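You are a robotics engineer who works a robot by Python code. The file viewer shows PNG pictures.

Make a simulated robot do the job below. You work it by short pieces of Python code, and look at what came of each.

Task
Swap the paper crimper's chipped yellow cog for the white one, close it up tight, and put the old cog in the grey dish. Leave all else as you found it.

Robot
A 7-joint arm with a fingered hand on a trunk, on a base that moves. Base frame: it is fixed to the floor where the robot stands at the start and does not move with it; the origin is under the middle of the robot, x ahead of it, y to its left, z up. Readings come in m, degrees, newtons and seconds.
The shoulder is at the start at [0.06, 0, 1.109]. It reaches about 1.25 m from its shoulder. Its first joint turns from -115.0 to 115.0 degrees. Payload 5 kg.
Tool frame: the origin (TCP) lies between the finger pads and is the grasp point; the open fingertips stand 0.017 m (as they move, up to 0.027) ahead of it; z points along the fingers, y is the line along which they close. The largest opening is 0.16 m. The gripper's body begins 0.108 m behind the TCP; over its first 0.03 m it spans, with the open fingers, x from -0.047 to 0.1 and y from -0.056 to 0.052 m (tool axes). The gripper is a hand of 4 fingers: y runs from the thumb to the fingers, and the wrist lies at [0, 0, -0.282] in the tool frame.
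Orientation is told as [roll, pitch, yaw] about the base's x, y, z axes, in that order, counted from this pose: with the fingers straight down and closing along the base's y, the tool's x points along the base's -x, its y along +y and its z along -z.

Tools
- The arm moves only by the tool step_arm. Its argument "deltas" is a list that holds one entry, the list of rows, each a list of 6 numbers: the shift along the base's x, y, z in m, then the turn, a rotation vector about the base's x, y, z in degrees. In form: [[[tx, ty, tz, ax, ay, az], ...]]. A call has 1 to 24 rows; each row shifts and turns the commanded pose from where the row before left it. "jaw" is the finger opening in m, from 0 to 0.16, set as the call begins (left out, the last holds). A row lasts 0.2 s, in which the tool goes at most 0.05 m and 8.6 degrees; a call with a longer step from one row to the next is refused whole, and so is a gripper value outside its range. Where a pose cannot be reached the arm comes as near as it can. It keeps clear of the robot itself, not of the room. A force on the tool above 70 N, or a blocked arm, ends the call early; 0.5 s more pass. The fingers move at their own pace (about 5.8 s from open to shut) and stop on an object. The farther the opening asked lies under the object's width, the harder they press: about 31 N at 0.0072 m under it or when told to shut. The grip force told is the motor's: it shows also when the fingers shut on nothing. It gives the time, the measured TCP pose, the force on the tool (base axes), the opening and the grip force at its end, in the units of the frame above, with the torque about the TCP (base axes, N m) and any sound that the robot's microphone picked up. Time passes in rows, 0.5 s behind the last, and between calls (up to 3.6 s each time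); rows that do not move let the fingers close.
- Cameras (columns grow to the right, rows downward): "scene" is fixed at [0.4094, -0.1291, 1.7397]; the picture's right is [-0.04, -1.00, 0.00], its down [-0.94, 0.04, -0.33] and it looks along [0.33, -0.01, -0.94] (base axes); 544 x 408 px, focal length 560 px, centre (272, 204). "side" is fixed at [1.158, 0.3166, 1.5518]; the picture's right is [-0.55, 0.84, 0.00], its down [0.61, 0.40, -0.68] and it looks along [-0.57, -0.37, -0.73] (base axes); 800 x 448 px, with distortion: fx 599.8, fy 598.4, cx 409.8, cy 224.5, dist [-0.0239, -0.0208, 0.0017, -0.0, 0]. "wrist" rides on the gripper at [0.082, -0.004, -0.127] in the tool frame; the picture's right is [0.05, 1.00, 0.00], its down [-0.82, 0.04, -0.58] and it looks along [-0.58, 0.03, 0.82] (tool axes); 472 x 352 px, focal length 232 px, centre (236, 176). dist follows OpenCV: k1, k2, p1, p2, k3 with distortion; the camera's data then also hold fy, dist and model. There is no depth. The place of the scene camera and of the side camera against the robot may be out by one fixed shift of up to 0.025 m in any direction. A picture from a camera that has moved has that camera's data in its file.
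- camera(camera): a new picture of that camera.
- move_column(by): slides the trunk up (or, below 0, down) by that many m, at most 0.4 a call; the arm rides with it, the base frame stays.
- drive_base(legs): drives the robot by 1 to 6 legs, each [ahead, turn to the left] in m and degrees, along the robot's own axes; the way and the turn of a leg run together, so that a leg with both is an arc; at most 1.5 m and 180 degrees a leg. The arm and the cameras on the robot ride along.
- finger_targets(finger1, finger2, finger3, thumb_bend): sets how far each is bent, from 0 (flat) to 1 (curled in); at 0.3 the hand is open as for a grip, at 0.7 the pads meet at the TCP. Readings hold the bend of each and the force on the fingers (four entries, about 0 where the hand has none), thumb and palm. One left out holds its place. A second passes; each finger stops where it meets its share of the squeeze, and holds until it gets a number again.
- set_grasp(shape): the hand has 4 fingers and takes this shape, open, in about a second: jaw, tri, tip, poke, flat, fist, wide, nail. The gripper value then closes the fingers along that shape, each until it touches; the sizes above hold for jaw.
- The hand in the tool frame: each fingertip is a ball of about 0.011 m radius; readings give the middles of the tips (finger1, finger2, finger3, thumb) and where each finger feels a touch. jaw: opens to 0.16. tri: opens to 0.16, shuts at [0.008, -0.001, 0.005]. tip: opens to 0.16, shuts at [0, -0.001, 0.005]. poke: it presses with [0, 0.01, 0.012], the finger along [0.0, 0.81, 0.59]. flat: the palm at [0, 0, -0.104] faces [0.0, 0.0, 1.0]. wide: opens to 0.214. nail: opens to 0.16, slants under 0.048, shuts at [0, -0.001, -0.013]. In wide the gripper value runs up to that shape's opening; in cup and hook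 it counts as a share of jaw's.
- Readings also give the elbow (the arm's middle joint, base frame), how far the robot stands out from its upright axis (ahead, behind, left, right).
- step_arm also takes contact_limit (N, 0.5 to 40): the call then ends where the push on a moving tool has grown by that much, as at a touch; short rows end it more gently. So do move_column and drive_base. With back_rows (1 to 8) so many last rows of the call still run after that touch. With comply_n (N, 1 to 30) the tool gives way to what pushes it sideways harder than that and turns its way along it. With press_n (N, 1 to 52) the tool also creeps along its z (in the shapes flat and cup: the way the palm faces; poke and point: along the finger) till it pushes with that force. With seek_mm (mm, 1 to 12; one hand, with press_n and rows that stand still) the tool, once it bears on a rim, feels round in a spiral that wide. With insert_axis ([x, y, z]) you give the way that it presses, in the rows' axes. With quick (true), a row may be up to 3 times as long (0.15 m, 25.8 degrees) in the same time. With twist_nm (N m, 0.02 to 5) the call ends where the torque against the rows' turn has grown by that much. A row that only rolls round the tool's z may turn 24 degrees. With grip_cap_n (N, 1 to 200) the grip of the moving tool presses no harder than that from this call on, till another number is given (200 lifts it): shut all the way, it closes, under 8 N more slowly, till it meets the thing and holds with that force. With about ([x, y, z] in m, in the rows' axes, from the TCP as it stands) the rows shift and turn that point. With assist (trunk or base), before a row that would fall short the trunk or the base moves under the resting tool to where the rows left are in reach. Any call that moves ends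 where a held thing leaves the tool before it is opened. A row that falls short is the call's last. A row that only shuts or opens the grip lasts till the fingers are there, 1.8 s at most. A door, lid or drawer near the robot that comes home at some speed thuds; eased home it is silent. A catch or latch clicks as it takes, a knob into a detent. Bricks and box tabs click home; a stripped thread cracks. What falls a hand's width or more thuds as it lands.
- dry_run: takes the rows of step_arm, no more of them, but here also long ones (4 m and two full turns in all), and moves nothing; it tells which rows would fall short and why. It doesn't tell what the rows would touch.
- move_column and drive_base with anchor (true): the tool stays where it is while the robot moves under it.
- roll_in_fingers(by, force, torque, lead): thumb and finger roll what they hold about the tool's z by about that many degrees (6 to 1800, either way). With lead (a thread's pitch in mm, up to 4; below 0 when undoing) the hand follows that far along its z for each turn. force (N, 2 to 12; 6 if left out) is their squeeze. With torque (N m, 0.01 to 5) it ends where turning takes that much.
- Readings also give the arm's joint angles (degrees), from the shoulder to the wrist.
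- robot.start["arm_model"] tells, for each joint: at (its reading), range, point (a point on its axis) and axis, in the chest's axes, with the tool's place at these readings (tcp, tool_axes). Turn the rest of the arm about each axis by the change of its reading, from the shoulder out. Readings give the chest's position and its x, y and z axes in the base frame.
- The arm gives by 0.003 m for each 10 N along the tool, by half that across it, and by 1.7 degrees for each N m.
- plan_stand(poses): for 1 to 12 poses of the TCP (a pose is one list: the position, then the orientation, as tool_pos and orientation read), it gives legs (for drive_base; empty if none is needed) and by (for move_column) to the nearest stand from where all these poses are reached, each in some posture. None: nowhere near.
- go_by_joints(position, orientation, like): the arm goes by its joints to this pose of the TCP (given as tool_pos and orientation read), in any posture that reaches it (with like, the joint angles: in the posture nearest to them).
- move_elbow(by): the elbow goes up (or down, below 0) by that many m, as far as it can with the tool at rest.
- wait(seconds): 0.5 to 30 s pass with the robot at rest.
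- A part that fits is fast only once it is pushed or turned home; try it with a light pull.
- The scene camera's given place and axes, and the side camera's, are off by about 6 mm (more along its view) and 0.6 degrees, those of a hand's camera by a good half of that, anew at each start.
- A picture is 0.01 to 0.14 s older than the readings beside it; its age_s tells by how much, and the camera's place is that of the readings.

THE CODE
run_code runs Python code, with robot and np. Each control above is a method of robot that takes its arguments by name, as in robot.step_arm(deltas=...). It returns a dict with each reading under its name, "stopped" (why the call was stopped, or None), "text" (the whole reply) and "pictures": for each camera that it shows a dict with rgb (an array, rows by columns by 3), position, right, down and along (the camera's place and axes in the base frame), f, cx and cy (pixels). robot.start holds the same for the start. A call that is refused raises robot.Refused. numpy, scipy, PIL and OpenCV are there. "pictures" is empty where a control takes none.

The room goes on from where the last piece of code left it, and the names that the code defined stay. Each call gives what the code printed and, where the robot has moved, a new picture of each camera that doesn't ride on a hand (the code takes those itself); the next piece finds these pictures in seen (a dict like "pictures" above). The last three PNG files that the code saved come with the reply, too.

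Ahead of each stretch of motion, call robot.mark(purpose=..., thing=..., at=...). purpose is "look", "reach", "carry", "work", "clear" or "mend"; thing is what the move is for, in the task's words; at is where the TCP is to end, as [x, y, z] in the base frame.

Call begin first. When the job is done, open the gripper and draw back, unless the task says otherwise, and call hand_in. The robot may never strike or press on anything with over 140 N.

Request:
begin()

```text
The code runs in /workdir/runs/start0.
time_s: 0.0
tool_pos: [0.5359, 0.348, 0.9914]
orientation: [0.1, 0.0, 0.0]
contact_force: [-0.4, -0.4, 0.7]
ft_torque: [-0.02, -0.03, 0.0]
gripper_width: 0.1598
grip_force: 0.0
shape: jaw
bend: [0.3, 0.3, 0.3, 0.3]
finger forces: [0.0, 0.1, 0.0, 0.0, 0.1, 0.0]
fingertips: [[0.0303, 0.0897, 0.0068], [-0.0002, 0.0905, 0.0063], [-0.0301, 0.0907, 0.0079], [0.0002, -0.0913, 0.0042]]
joint angles: [-15.6, 23.4, 25.2, 111.6, -13.2, 47.8, -42.2]
elbow: [0.2808, 0.0858, 1.5508]
trunk travel left (down, up): [-0.464, 0.526]
robot x, y, heading: [0.0038, -0.0005, -0.1]
stands out: [0.604, 0.31, 0.45, 0.35]
chest position: [-0.0007, -0.0002, 1.1089]
chest axes: [[1.0, 0.0, -0.0001], [0.0, 1.0, -0.0002], [0.0001, 0.0002, 1.0]]
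at 0 s; pictures: scene, side
```

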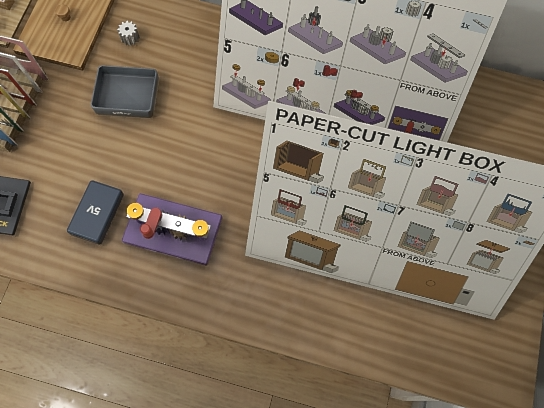

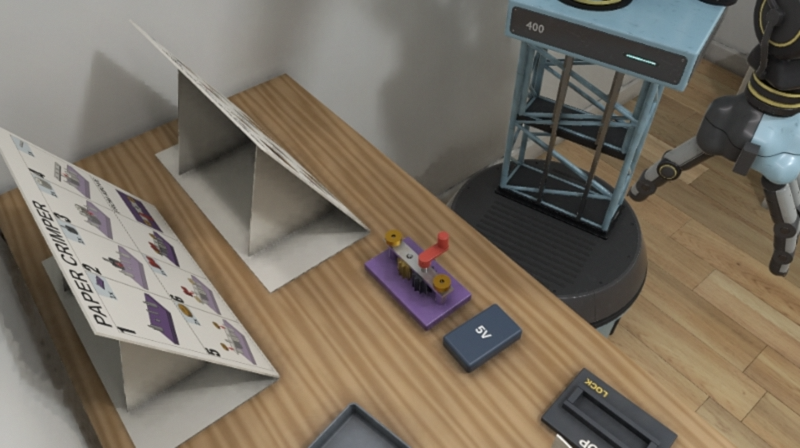

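```python
from PIL import Image
import numpy as np, cv2
print(robot.start.keys())
for k,v in robot.start['pictures'].items():
    print(k,{a:b for a,b in v.items() if a!='rgb'})
print(robot.start['arm_model'])
def crop(p,box,s,name):
    im=Image.fromarray(p['rgb'] if isinstance(p,dict) else p).crop(box)
    im=im.resize((int(im.width*s),int(im.height*s)),Image.LANCZOS); im.save(name)
P=robot.start['pictures']
crop(P['scene'],(110,170,240,280),8,'a.png')
crop(P['scene'],(200,0,520,150),4,'b.png')
crop(P['side'],(350,210,490,340),7,'c.png')
```

```text
dict_keys(['stopped', 'text', 'time_s', 'tool_pos', 'orientation', 'contact_force', 'ft_torque', 'gripper_width', 'grip_force', 'shape', 'bend', 'finger forces', 'fingertips', 'joint angles', 'elbow', 'trunk travel left (down, up)', 'robot x, y, heading', 'stands out', 'chest position', 'chest axes', 'pictures', 'arm_model'])
scene {'position': array([ 0.4094, -0.1291,  1.7397]), 'right': array([-0.0402, -0.9992,  0.    ]), 'down': array([-0.9415,  0.0379, -0.3349]), 'along': array([ 0.3346, -0.0135, -0.9422]), 'f': 560.5, 'cx': 272.0, 'cy': 204.0, 'age_s': 0.035}
wrist {'position': array([0.4543, 0.3453, 1.1193]), 'right': array([-5.060e-02,  9.988e-01, -1.000e-04]), 'down': array([0.8159, 0.0414, 0.5768]), 'along': array([ 0.576 ,  0.0291, -0.8169]), 'f': 232.5, 'cx': 236.0, 'cy': 176.0, 'age_s': 0.052}
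side {'position': array([1.158 , 0.3166, 1.5518]), 'right': array([-0.5458,  0.8379,  0.    ]), 'down': array([ 0.6145,  0.4003, -0.6799]), 'along': array([-0.5697, -0.3711, -0.7333]), 'f': 599.8, 'cx': 409.8, 'cy': 224.5, 'fy': 598.4, 'dist': array([-0.0239, -0.0208,  0.0017, -0.    ,  0.    ]), 'model': 'radial', 'age_s': 0.051}
{'at': [-15.58, 23.36, 25.16, 111.64, -13.16, 47.77, -42.17], 'range': [[-112.0, 112.0], [-18.0, 155.0], [-147.0, 147.0], [2.0, 147.0], [-164.0, 164.0], [-115.0, 115.0], [-172.0, 172.0]], 'point': [[0.0599, -0.0002, -0.0999], [0.0599, -0.0002, 0.0001], [0.1171, 0.0157, 0.1376], [0.2802, 0.0802, 0.4429], [0.3797, 0.1755, 0.375], [0.5355, 0.3475, 0.1644], [0.5355, 0.3475, 0.0944]], 'axis': [[0.0001, 0.0002, -1.0], [-0.2686, 0.9633, 0.0002], [0.3818, 0.1063, 0.9181], [-0.6191, 0.767, 0.1686], [0.4971, 0.5489, -0.672], [-0.7412, 0.6713, 0.0001], [0.0, 0.0002, -1.0]], 'slides': [False, False, False, False, False, False, False], 'tcp': [0.5355, 0.3476, -0.1173], 'tool_axes': [[-1.0, 0.0, 0.0], [0.0, 1.0, 0.0002], [0.0, 0.0002, -1.0]]}
at 0 s; pictures: a.png, b.png, c.png
```

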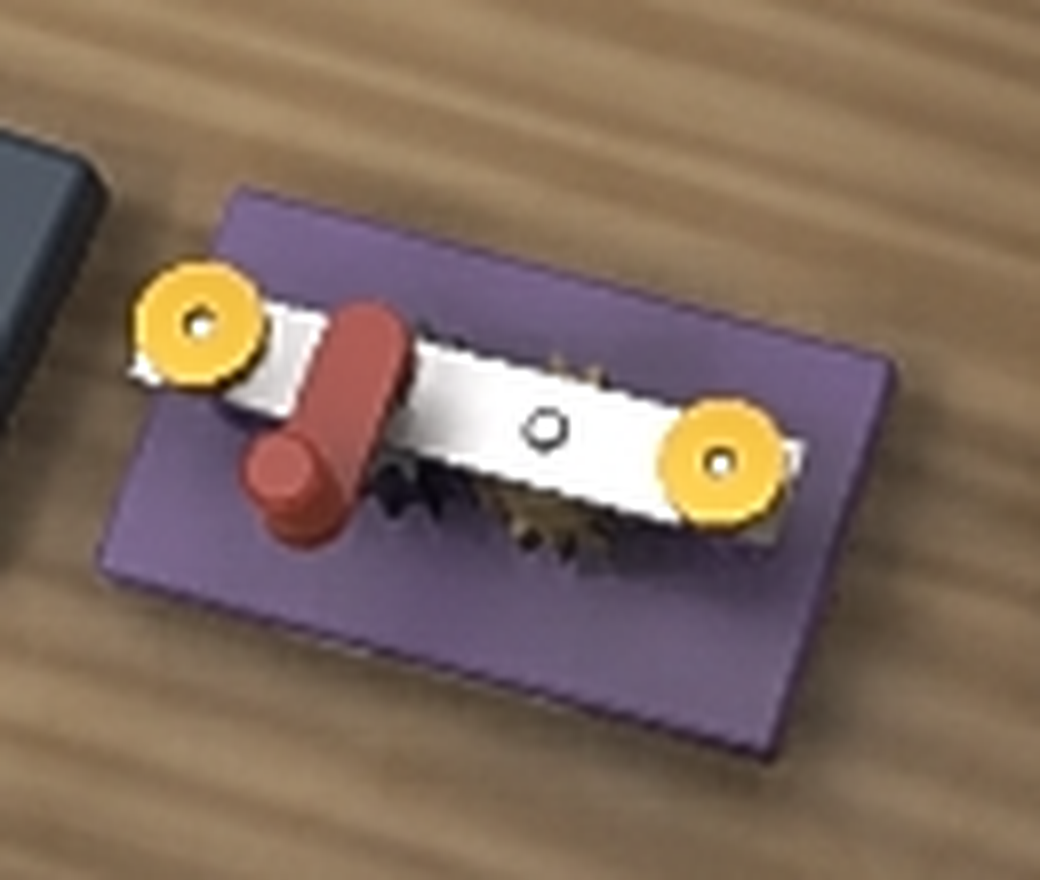

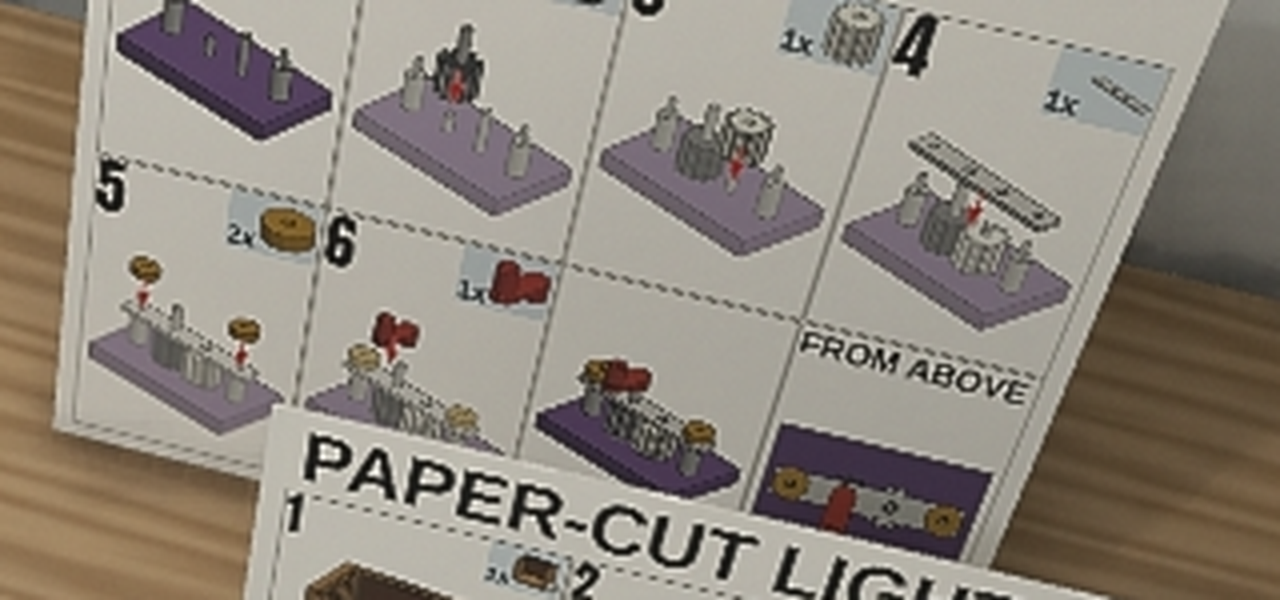

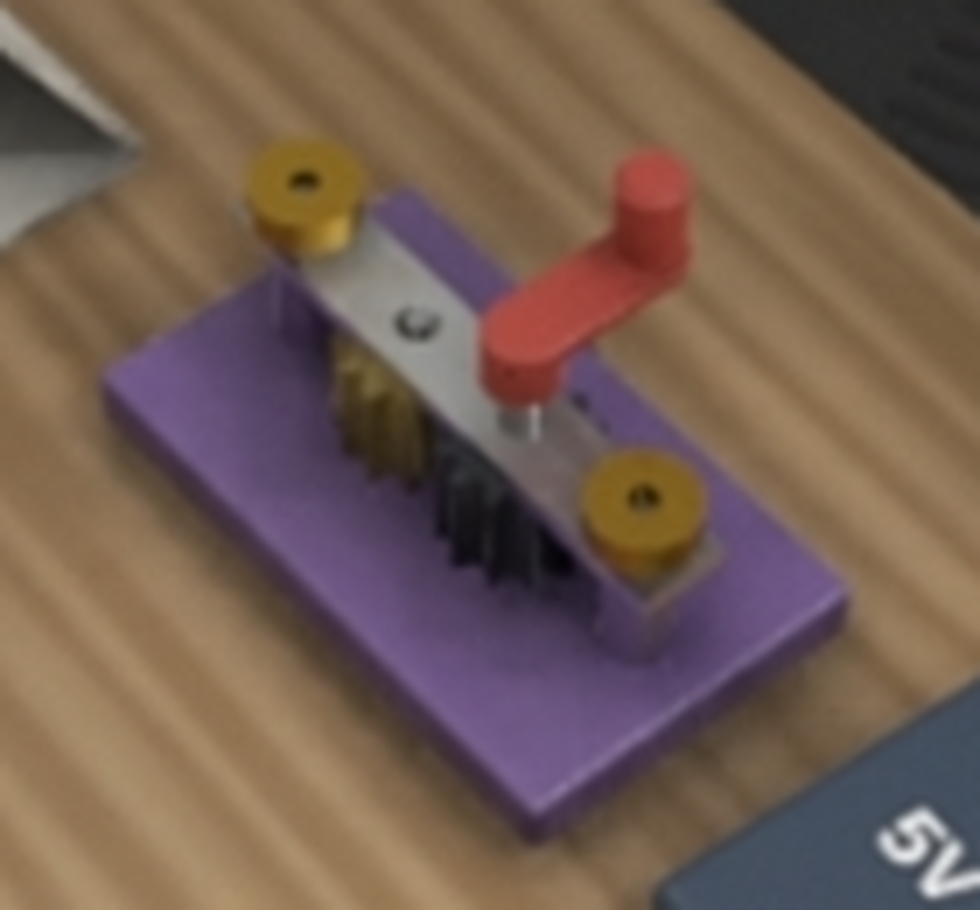

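```python
def avgpic(cam,n=6):
    ps=[robot.camera(camera=cam)['pictures'][cam] for _ in range(n)]
    p=dict(ps[-1]); p['rgb']=np.mean([q['rgb'].astype(float) for q in ps],0).round().astype(np.uint8)
    return p
r=robot.camera(camera='scene'); print(r['text'])
S0=avgpic('scene');D0=avgpic('side');W0=avgpic('wrist')
print(robot.camera(camera='scene')['text'])
crop(W0,(0,0,472,352),2.5,'a.png')
crop(S0,(0,0,544,408),2.5,'b.png')
crop(D0,(0,110,290,400),4,'c.png')
```

```text
taken
taken
at 0 s; pictures: a.png, b.png, c.png
```

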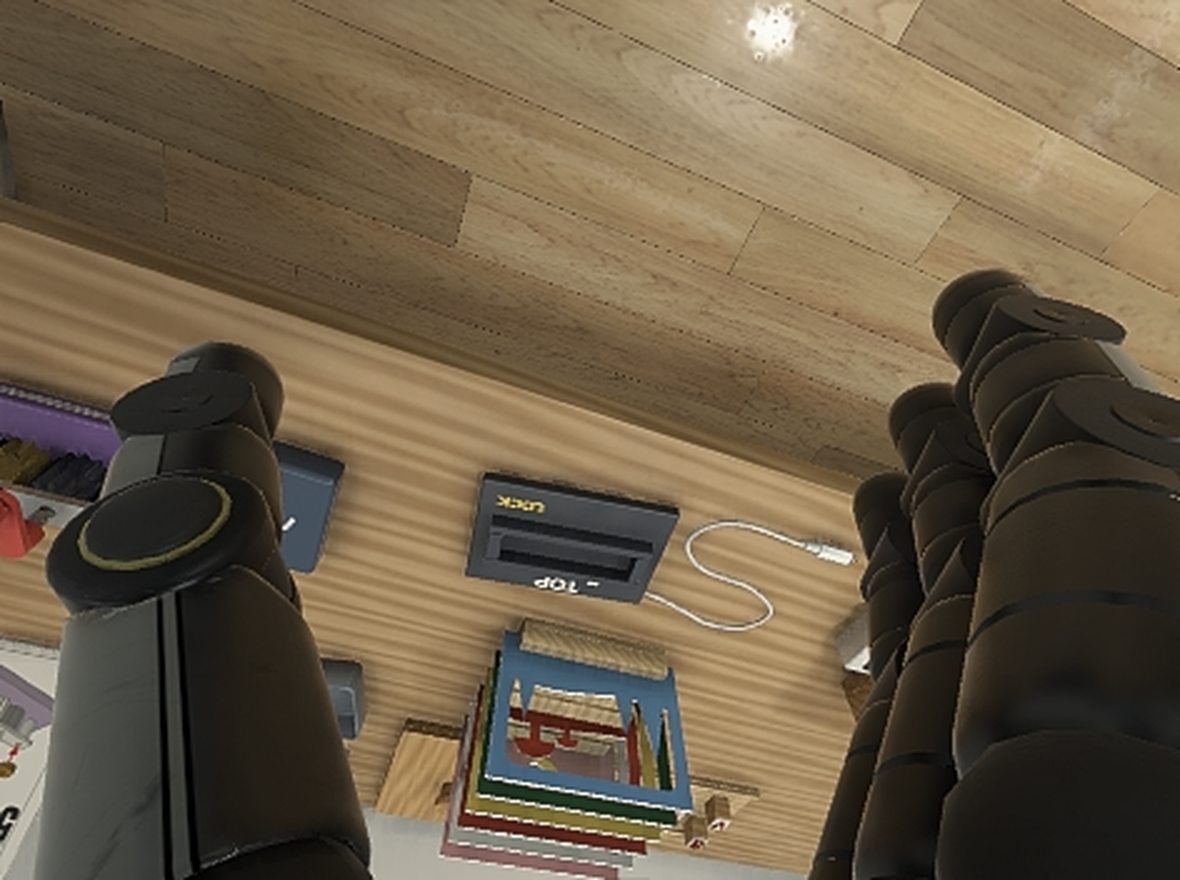

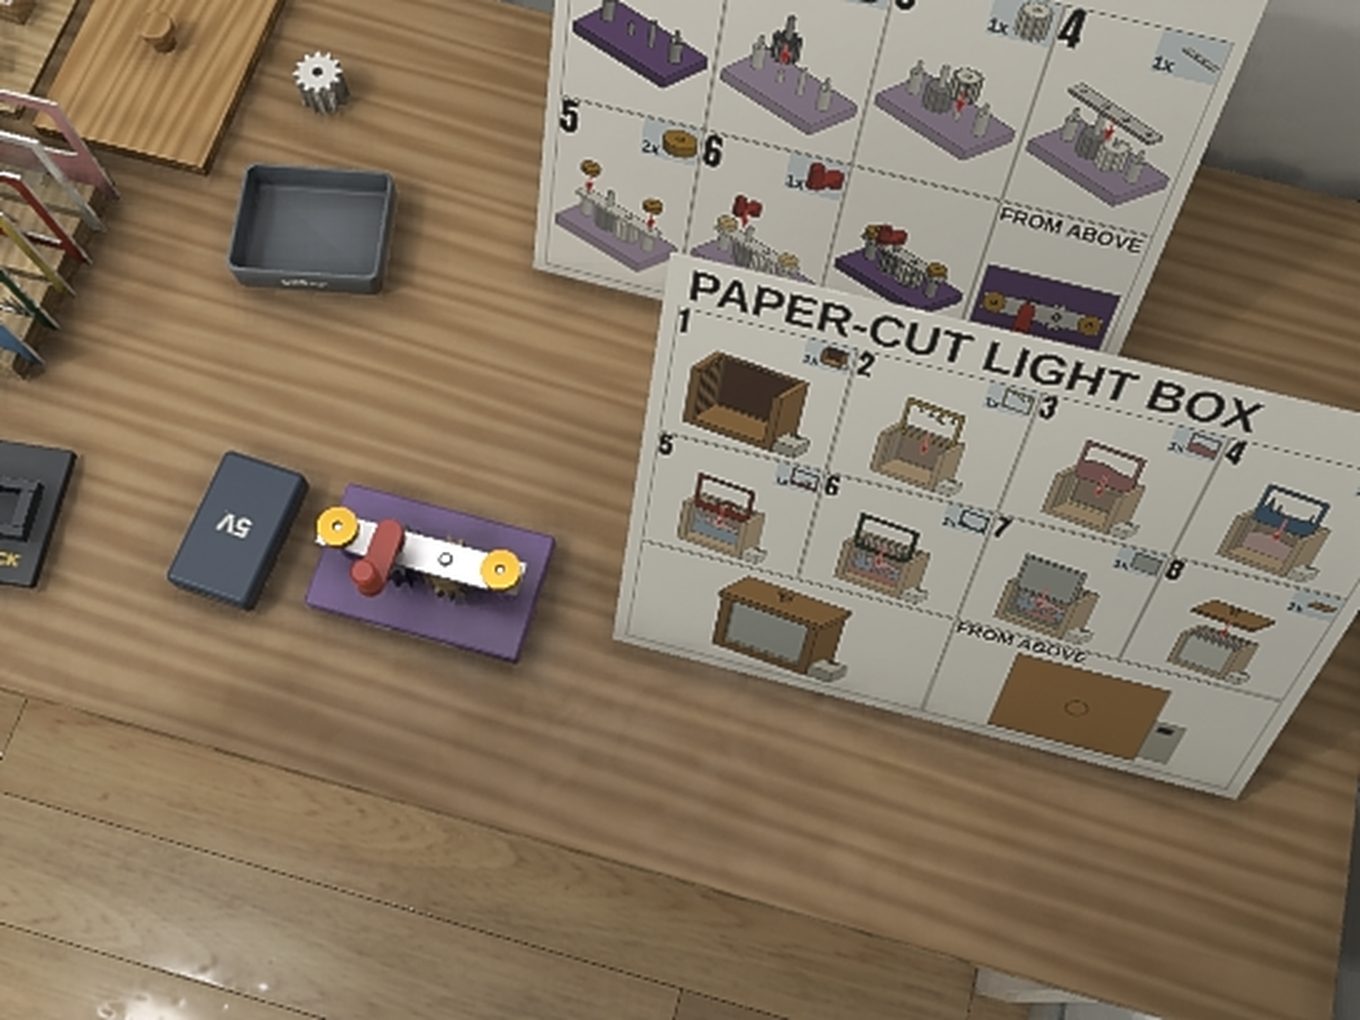

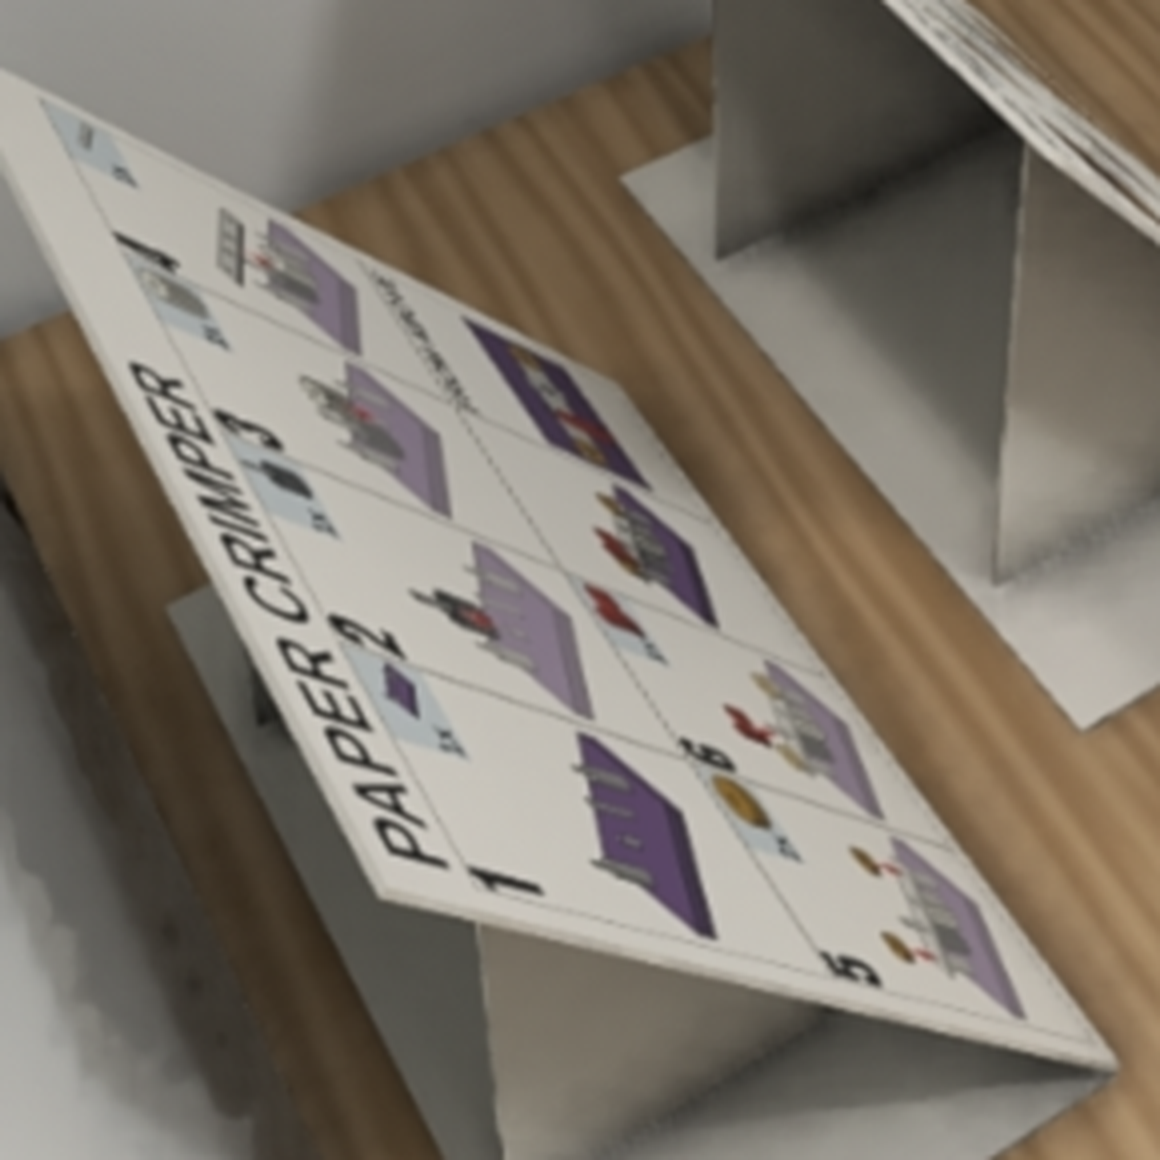

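```python
from scipy.spatial.transform import Rotation as Rot
from scipy.optimize import least_squares
def Rc(p): 
    M=np.array([p['right'],p['down'],p['along']],float).T
    u,s,vt=np.linalg.svd(M); return u@vt
def ray(p,uv):
    fx=p['f'];fy=p.get('fy',fx)
    if 'dist' in p:
        K=np.array([[fx,0,p['cx']],[0,fy,p['cy']],[0,0,1]])
        xy=cv2.undistortPoints(np.array([[uv]],float),K,np.array(p['dist']))[0,0]
    else: xy=[(uv[0]-p['cx'])/fx,(uv[1]-p['cy'])/fy]
    d=Rc(p)@np.array([xy[0],xy[1],1]); return np.array(p['position'],float),d/np.linalg.norm(d)
def proj(p,X):
    X=np.atleast_2d(X); c=(X-p['position'])@Rc(p)
    x=c[:,0]/c[:,2];y=c[:,1]/c[:,2]
    if 'dist' in p:
        k1,k2,p1,p2,k3=p['dist'];r2=x*x+y*y;k=1+k1*r2+k2*r2**2+k3*r2**3
        x,y=x*k+2*p1*x*y+p2*(r2+2*x*x),y*k+p1*(r2+2*y*y)+2*p2*x*y
    return np.squeeze(np.c_[p['cx']+p['f']*x,p['cy']+p.get('fy',p['f'])*y])
def tri(obs):
    A=np.zeros((3,3));b=np.zeros(3)
    for p,uv in obs:
        o,d=ray(p,uv);M=np.eye(3)-np.outer(d,d);A+=M;b+=M@o
    X=np.linalg.solve(A,b)
    return X,[np.round(proj(p,X)-uv,1) for p,uv in obs]
def onz(p,uv,z):
    o,d=ray(p,uv);return o+d*(z-o[2])/d[2]
np.set_printoptions(precision=4,suppress=True)
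sa=lambda x,y:np.array([110+x/8,170+y/8]); da=lambda x,y:np.array([350+x/7,210+y/7])
pts={'nutL':((199,323),(644,497)),'nutR':((720,461),(305,181)),'pin':((545,428),(417,323)),'knob':((279,467),(653,180)),
'bFL':((240,186),(538,815)),'bFR':((893,358),(103,378)),'bNR':((772,752),(400,186)),'bNL':((99,565),(848,590)),'hub':((371,340),(521,335))}
T={}
for k,(a,b) in pts.items():
    T[k],e=tri([(S0,sa(*a)),(D0,da(*b))]);print(k,T[k],e)
print(tri([(S0,(614/2.5,638/2.5)),(D0,(370,231.5))]))
print(tri([(S0,(535/2.5,267/2.5)),(D0,(279,376.5))]))
print(tri([(S0,(672/2.5,253/2.5)),(D0,(178,70))]))
print(tri([(S0,(393/2.5,174/2.5)),(D0,(353,405))]))
for a,b in [('nutL','nutR'),('bFL','bFR'),('bFL','bNL'),('pin','nutR')]: print(a,b,np.linalg.norm(T[a]-T[b]),T[a]-T[b])
crop(S0,(80,10,170,130),9,'a.png')
crop(S0,(110,170,240,280),9,'b.png')
crop(D0,(350,210,490,340),8,'c.png')
```

```text
nutL [0.7092 0.0781 0.8907] [array([ 0.3, -0.2]), array([0.4, 0. ])]
nutR [ 0.6761 -0.0257  0.89  ] [array([ 0.1, -0.1]), array([0.1, 0. ])]
pin [0.6881 0.0106 0.8789] [array([ 0.2, -0.1]), array([0.3, 0. ])]
knob [0.6662 0.0525 0.9289] [array([ 0.3, -0.2]), array([0.4, 0. ])]
bFL [0.7566 0.0832 0.8423] [array([-0.1,  0.1]), array([-0.2, -0. ])]
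bFR [ 0.7125 -0.0559  0.8413] [array([-0.1,  0.1]), array([-0.2, -0. ])]
bNR [ 0.6293 -0.0314  0.8407] [array([ 0.6, -0.4]), array([0.7, 0. ])]
bNL [0.6739 0.1085 0.842 ] [array([ 0.3, -0.2]), array([ 0.4, -0. ])]
hub [0.6985 0.0413 0.9058] [array([-0.2,  0.1]), array([-0.2, -0. ])]
(array([ 0.6443, -0.0948,  0.8285]), [array([ 0.2, -0.2]), array([0.3, 0. ])])
(array([ 0.9246, -0.0432,  0.8319]), [array([-0.2,  0.2]), array([-0.3, -0. ])])
(array([ 0.7847, -0.1745,  1.1665]), [array([ 28.6, -34.4]), array([48.8, 10.6])])
(array([0.942 , 0.0677, 0.9102]), [array([-12.9,   7.8]), array([-22.3,  -2.9])])
nutL nutR 0.1089623580933572 [0.0331 0.1038 0.0007]
bFL bFR 0.14587800026333864 [0.0441 0.139  0.001 ]
bFL bNL 0.08645142587844533 [ 0.0826 -0.0254  0.0002]
pin nutR 0.03982717461223362 [ 0.012   0.0363 -0.0111]
at 0 s; pictures: a.png, b.png, c.png
```

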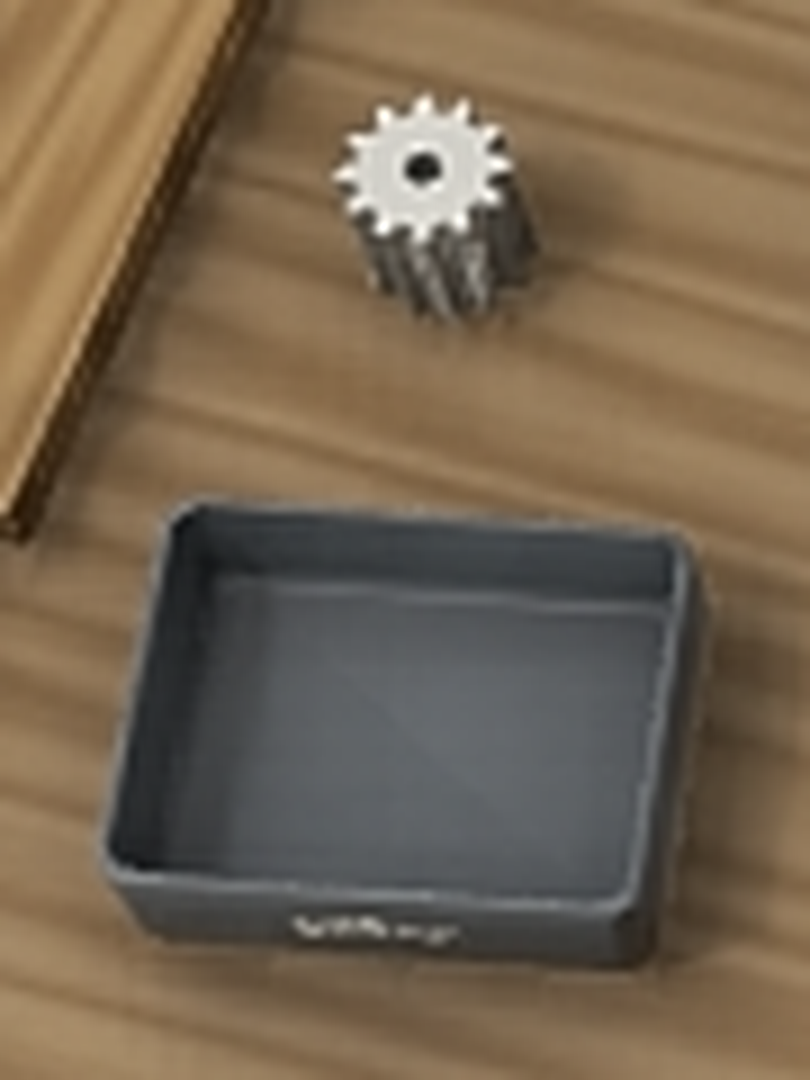

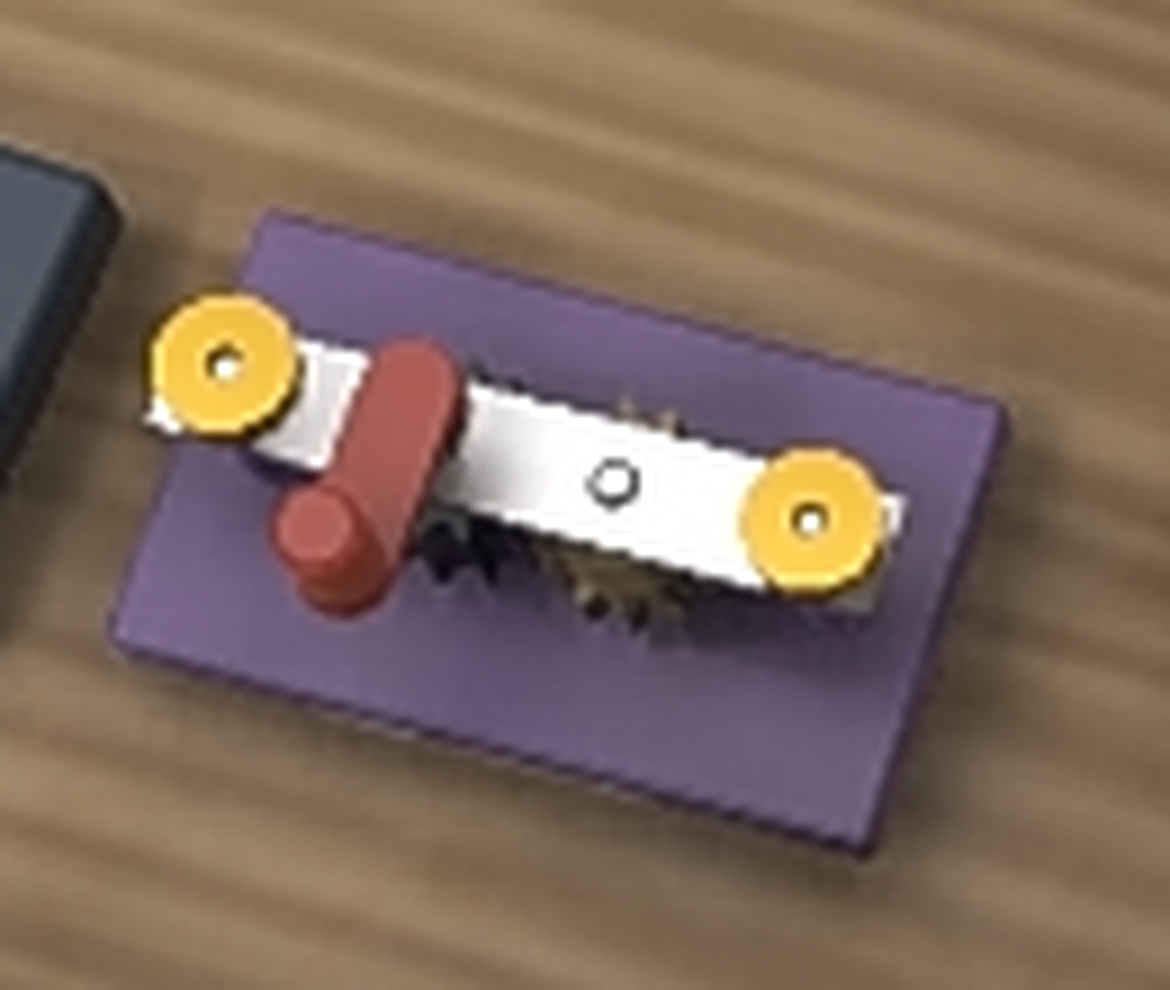

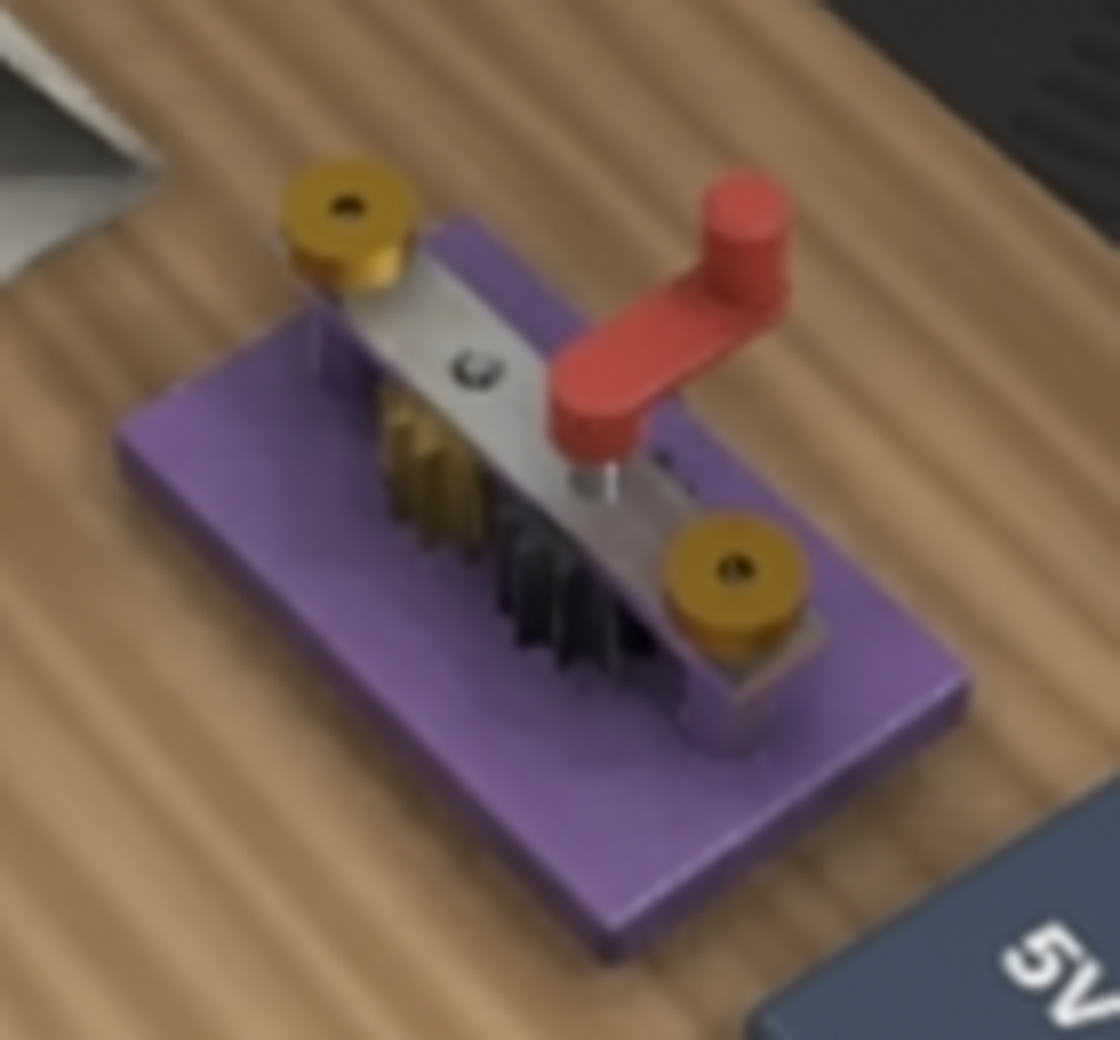

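```python
print('card TL',tri([(S0,(672/2.5,253/2.5)),(D0,(278,163))]))
for z in (0.95,1.0,1.05,1.1):
    X=onz(S0,(672/2.5,253/2.5),z);print(X,proj(D0,X))
print('white',onz(S0,(80+423/9,10+169/9),0.86),'dish',onz(S0,(80+405/9,10+705/9),0.86))
# lock plate corner, battery corners
for nm,s,d,w in [('lockNR',(34/2.5,586/2.5),(583.5,369),(485/2.5,474/2.5)),('lockFR',(76/2.5,451/2.5),(542,418),(467/2.5,575/2.5)),('batNL',(168/2.5,578/2.5),(522,331),(343/2.5,467/2.5))]:
    X,e=tri([(S0,s),(D0,d)]);o,dd=ray(W0,w);v=X-o;print(nm,X,e,'off',dd*(v@dd)-v)
def Rtool(o): return Rot.from_euler('xyz',o,degrees=True).as_matrix()@np.diag([-1,1,-1.])
st=robot.start
tips=np.array(st['tool_pos'])+np.array(st['fingertips'])@Rtool(st['orientation']).T
print(proj(D0,tips))
im=cv2.resize(D0['rgb'][0:300,600:800],None,fx=4,fy=4,interpolation=cv2.INTER_CUBIC)
for u in proj(D0,tips): cv2.circle(im,(int((u[0]-600)*4),int(u[1]*4)),32,(255,0,0),1)
Image.fromarray(im).save('a.png')
```

```text
card TL (array([ 0.7877, -0.1308,  1.0687]), [array([-6.8,  5.6]), array([-9.7, -2.3])])
[ 0.8644 -0.1423  0.95  ] [237.4285 259.1556]
[ 0.8356 -0.1415  1.    ] [245.7074 219.6314]
[ 0.8068 -0.1406  1.05  ] [254.4915 177.9198]
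[ 0.778  -0.1398  1.1   ] [263.8196 133.8721]
white [1.0809 0.1158 0.86  ] dish [0.9529 0.1135 0.86  ]
lockNR [0.6945 0.293  0.8348] [array([ 0.7, -0.3]), array([ 0.9, -0. ])] off [-0.0065 -0.0027 -0.0047]
lockFR [0.7901 0.2747 0.8376] [array([ 0.1, -0. ]), array([ 0.1, -0. ])] off [-0.0071 -0.0025 -0.0075]
batNL [0.6929 0.1994 0.8462] [array([ 0.6, -0.3]), array([ 0.8, -0. ])] off [-0.0104  0.0046 -0.0106]
[[774.9704 251.2675]
 [771.1014 267.2077]
 [765.8367 284.4831]
 [628.5214 207.77  ]]
at 0 s; pictures: a.png
```

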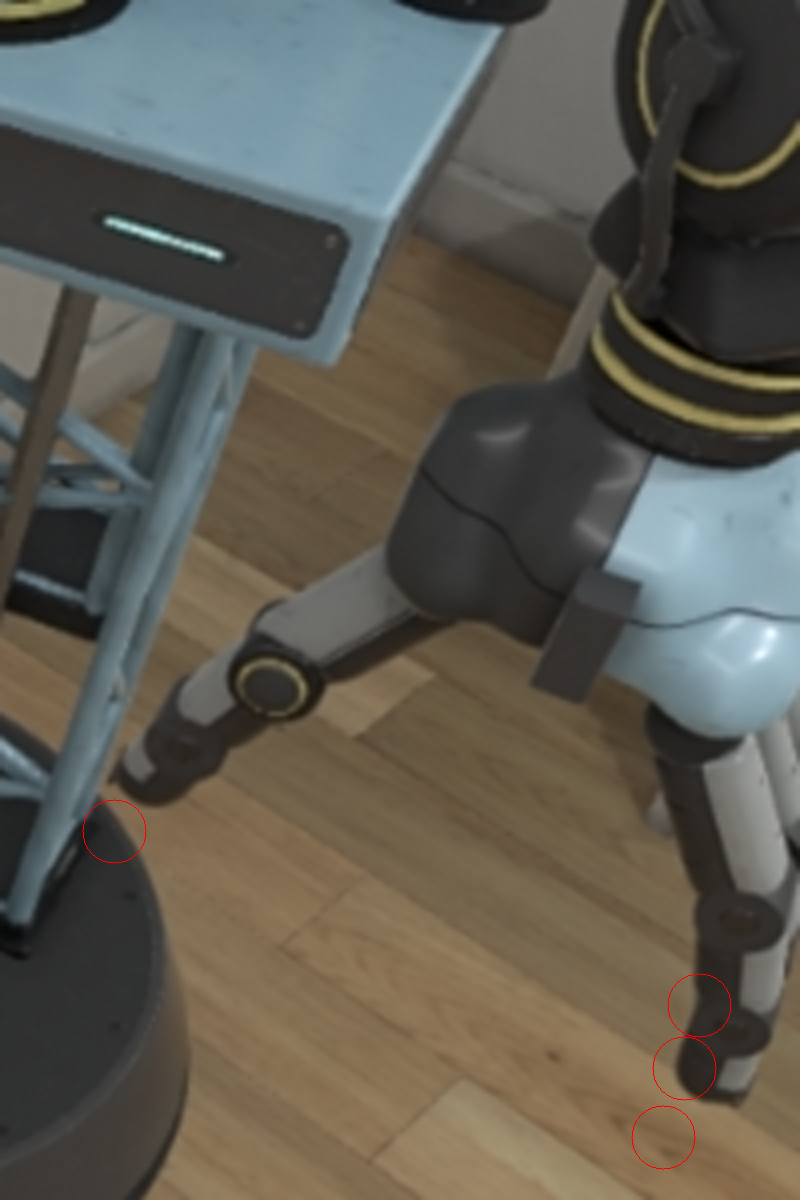

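```python
OFF=np.array([0.0108,-0.008,-0.0275])
last=robot.start; LOG=[]
def rep(r,full=False):
    global last
    last=r;LOG.append(r)
    if full: print(r['text']);return r
    skip=('elbow','trunk travel','robot x','stands out','chest','joint angles','bend','shape')
    print(' | '.join(l for l in r['text'].split('\n') if not l.startswith(skip)))
    return r
def rows_to(pts,ori=None,vmax=0.04,wmax=7.5,nmin=2,start=None):
    p0=np.array(last['tool_pos'] if start is None else start,float)
    pts=np.vstack([p0,np.atleast_2d(np.array(pts,float))])
    # round the corners
    if len(pts)>2:
        q=[pts[0]]
        for i in range(1,len(pts)-1):
            a,b,c=pts[i-1:i+2];la,lc=np.linalg.norm(a-b),np.linalg.norm(c-b);rr=min(0.03,la*0.45,lc*0.45)
            A=b+(a-b)/la*rr;C=b+(c-b)/lc*rr
            q+=[(1-t)**2*A+2*t*(1-t)*b+t*t*C for t in np.linspace(0,1,8)]
        pts=np.array(q+[pts[-1]])
    s=np.r_[0,np.cumsum(np.linalg.norm(np.diff(pts,axis=0),axis=1))];L=s[-1]
    rv=np.zeros(3) if ori is None else Rot.from_matrix(Rtool(ori)@Rtool(last['orientation']).T).as_rotvec(degrees=True)
    for n in range(nmin,25):
        k=np.arange(n)+0.5;w=np.minimum(1,np.minimum(k,n-k)/2.0);w/=w.sum()
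        if w.max()*L<=vmax and w.max()*np.linalg.norm(rv)<=wmax:break
    u=np.r_[0,np.cumsum(w)]
    Pp=np.array([np.interp(u*L,s,pts[:,i]) for i in range(3)]).T
    return np.c_[np.diff(Pp,axis=0),np.outer(w,rv)].tolist()
def go(pts,ori=None,vmax=0.04,wmax=7.5,nmin=2,hold=0,**kw):
    rows=rows_to(pts,ori,vmax,wmax,nmin)+[[0]*6]*hold
    return rep(robot.step_arm(deltas=[rows],**kw))
WP={}
def wpic(name,n=5):
    p=avgpic('wrist',n);p['tcp']=np.array(last['tool_pos']);p['ori']=np.array(last['orientation']);p['tips']=np.array(last['fingertips']);WP[name]=p;return p
hub=T['hub']+OFF
robot.mark(purpose='reach',thing='red crank',at=[hub[0],hub[1],0.88])
rep(robot.set_grasp(shape='tip'))
rows=rows_to([hub[0],hub[1],0.975],[0,0,-17.7])
print(robot.dry_run(deltas=[rows])['text'])
r=go([hub[0],hub[1],0.975],[0,0,-17.7],jaw=0.04)
print(r['pictures'].keys(), r['joint angles'])
p=wpic('c1');crop(p,(0,0,472,352),3,'a.png')
```

```text
time_s: 0.9 | tool_pos: [0.5359, 0.3481, 0.9914] | orientation: [0.1, 0.0, 0.0] | contact_force: [-0.3, -0.8, 0.3] | ft_torque: [0.04, 0.0, -0.01] | gripper_width: 0.1598 | grip_force: 0.0 | finger forces: [0.0, 0.1, 0.1, 0.1, 0.0, 0.1] | fingertips: [[0.0299, 0.1223, -0.0139], [-0.0002, 0.0905, 0.0063], [-0.0297, 0.1227, -0.0145], [0.0002, -0.0929, 0.0036]]
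every row is in reach
fingertips at the last pose, as now bent (base frame): [[0.718, 0.159, 0.989], [0.737, 0.119, 0.968], [0.775, 0.141, 0.989], [0.681, -0.056, 0.972]]
time_s: 3.6 | tool_pos: [0.7115, 0.0323, 0.9744] | orientation: [-0.2, 0.1, -17.5] | contact_force: [0.3, 0.0, 0.3] | ft_torque: [0.0, 0.02, -0.01] | gripper_width: 0.0415 | grip_force: 0.0 | finger forces: [0.1, 0.0, 0.0, 0.0, 0.1, 0.0] | fingertips: [[0.03, 0.1236, -0.0142], [-0.0002, 0.0278, 0.0056], [-0.0302, 0.1233, -0.0137], [0.0003, -0.0345, 0.0034]] | joints allow a turn about the tool's z of: [290.0, -150.0]
dict_keys([]) [9.2, 29.5, 15.9, 102.5, -10.4, 49.7, -61.0]
at 4 s; pictures: scene, side, a.png
```

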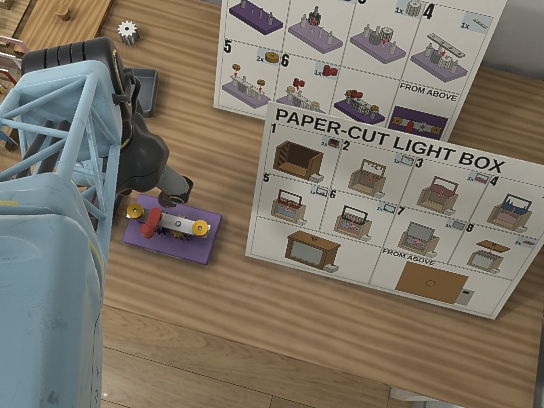

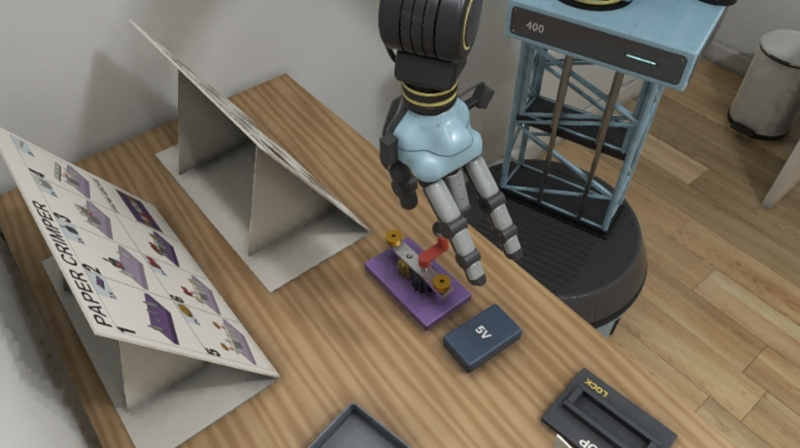

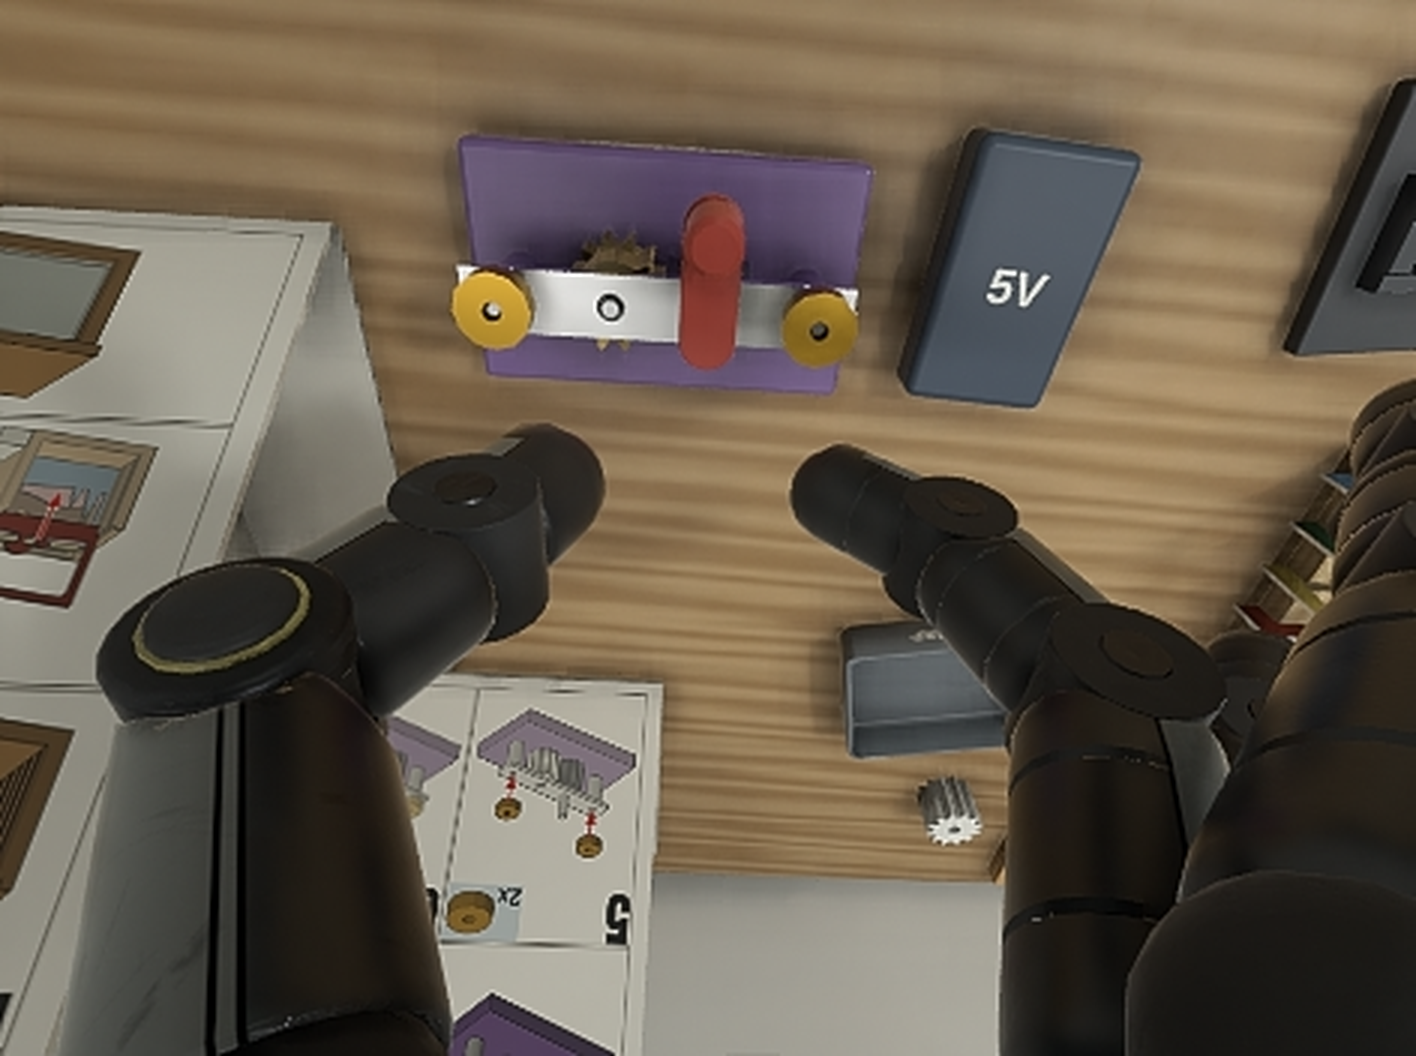

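```python
def show(p,box,s,name,pts=None,circ=None,lines=None,gamma=1.0):
    im=Image.fromarray(p['rgb']).crop(box);im=np.array(im.resize((int(im.width*s),int(im.height*s)),Image.BICUBIC))
    if gamma!=1: im=(255*(im/255.)**gamma).astype(np.uint8)
    f=lambda X:np.round(((np.atleast_2d(proj(p,X))-box[:2])*s-0.5)*16).astype(np.int32)
    if pts is not None:
        for u in f(np.array(pts)): cv2.circle(im,tuple(int(a) for a in u),40,(0,255,0),-1,cv2.LINE_AA,4)
    t=np.linspace(0,2*np.pi,60)
    for c in circ or []:
        if len(c)==2: X=np.array(c[0])+c[1]*np.c_[np.cos(t),np.sin(t),0*t]
        else:
            d=c[0]-p['position'];d/=np.linalg.norm(d);a=np.cross(d,[1,0,0]);a/=np.linalg.norm(a);b=np.cross(d,a)
            X=c[0]+c[1]*(np.outer(np.cos(t),a)+np.outer(np.sin(t),b))
        cv2.polylines(im,[f(X)],False,(0,255,255),1,cv2.LINE_AA,4)
    for l in lines or []: cv2.polylines(im,[f(np.array(l))],False,(0,255,0),1,cv2.LINE_AA,4)
    Image.fromarray(im).save(name)
def tipsW(p): return p['tcp']+p['tips']@Rtool(p['ori']).T
p=WP['c1']
print({k:v for k,v in p.items() if k!='rgb'})
print(Rtool(p['ori']).T@(p['position']-p['tcp']), Rtool(p['ori']).T@Rc(p))
for z in (0.855,0.86,0.865,0.87):
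    a=onz(p,(492/3,310/3),z);b=onz(p,(820/3,330/3),z);print(a,b,np.linalg.norm(a-b))
show(p,(140,35,300,140),9,'a.png')
tw=tipsW(p)
show(p,(150,125,320,200),8,'b.png',circ=[(tw[1],0.011,1),(tw[3],0.011,1),(tw[3],0.013,1)],gamma=0.7)
```

```text
{'position': array([0.631 , 0.0547, 1.1024]), 'right': array([ 0.2511,  0.968 , -0.0031]), 'down': array([ 0.7928, -0.2038,  0.5744]), 'along': array([ 0.5554, -0.1466, -0.8186]), 'f': 232.5, 'cx': 236.0, 'cy': 176.0, 'age_s': 0.049, 'tcp': array([0.7115, 0.0323, 0.9744]), 'ori': array([ -0.2,   0.1, -17.5]), 'tips': array([[ 0.03  ,  0.1236, -0.0142],
       [-0.0002,  0.0278,  0.0056],
       [-0.0302,  0.1233, -0.0137],
       [ 0.0003, -0.0345,  0.0034]])}
[ 0.0837 -0.0033 -0.1278] [[ 0.0516 -0.8164 -0.5752]
 [ 0.9987  0.042   0.03  ]
 [-0.0003 -0.576   0.8175]]
[ 0.688  -0.0403  0.855 ] [0.7244 0.0715 0.855 ] 0.11749925011557098
[ 0.6869 -0.0383  0.86  ] [0.7225 0.0711 0.86  ] 0.11512456842366373
[ 0.6857 -0.0364  0.865 ] [0.7206 0.0708 0.865 ] 0.11274988673175648
[ 0.6846 -0.0345  0.87  ] [0.7187 0.0705 0.87  ] 0.11037520503984921
at 4 s; pictures: a.png, b.png
```

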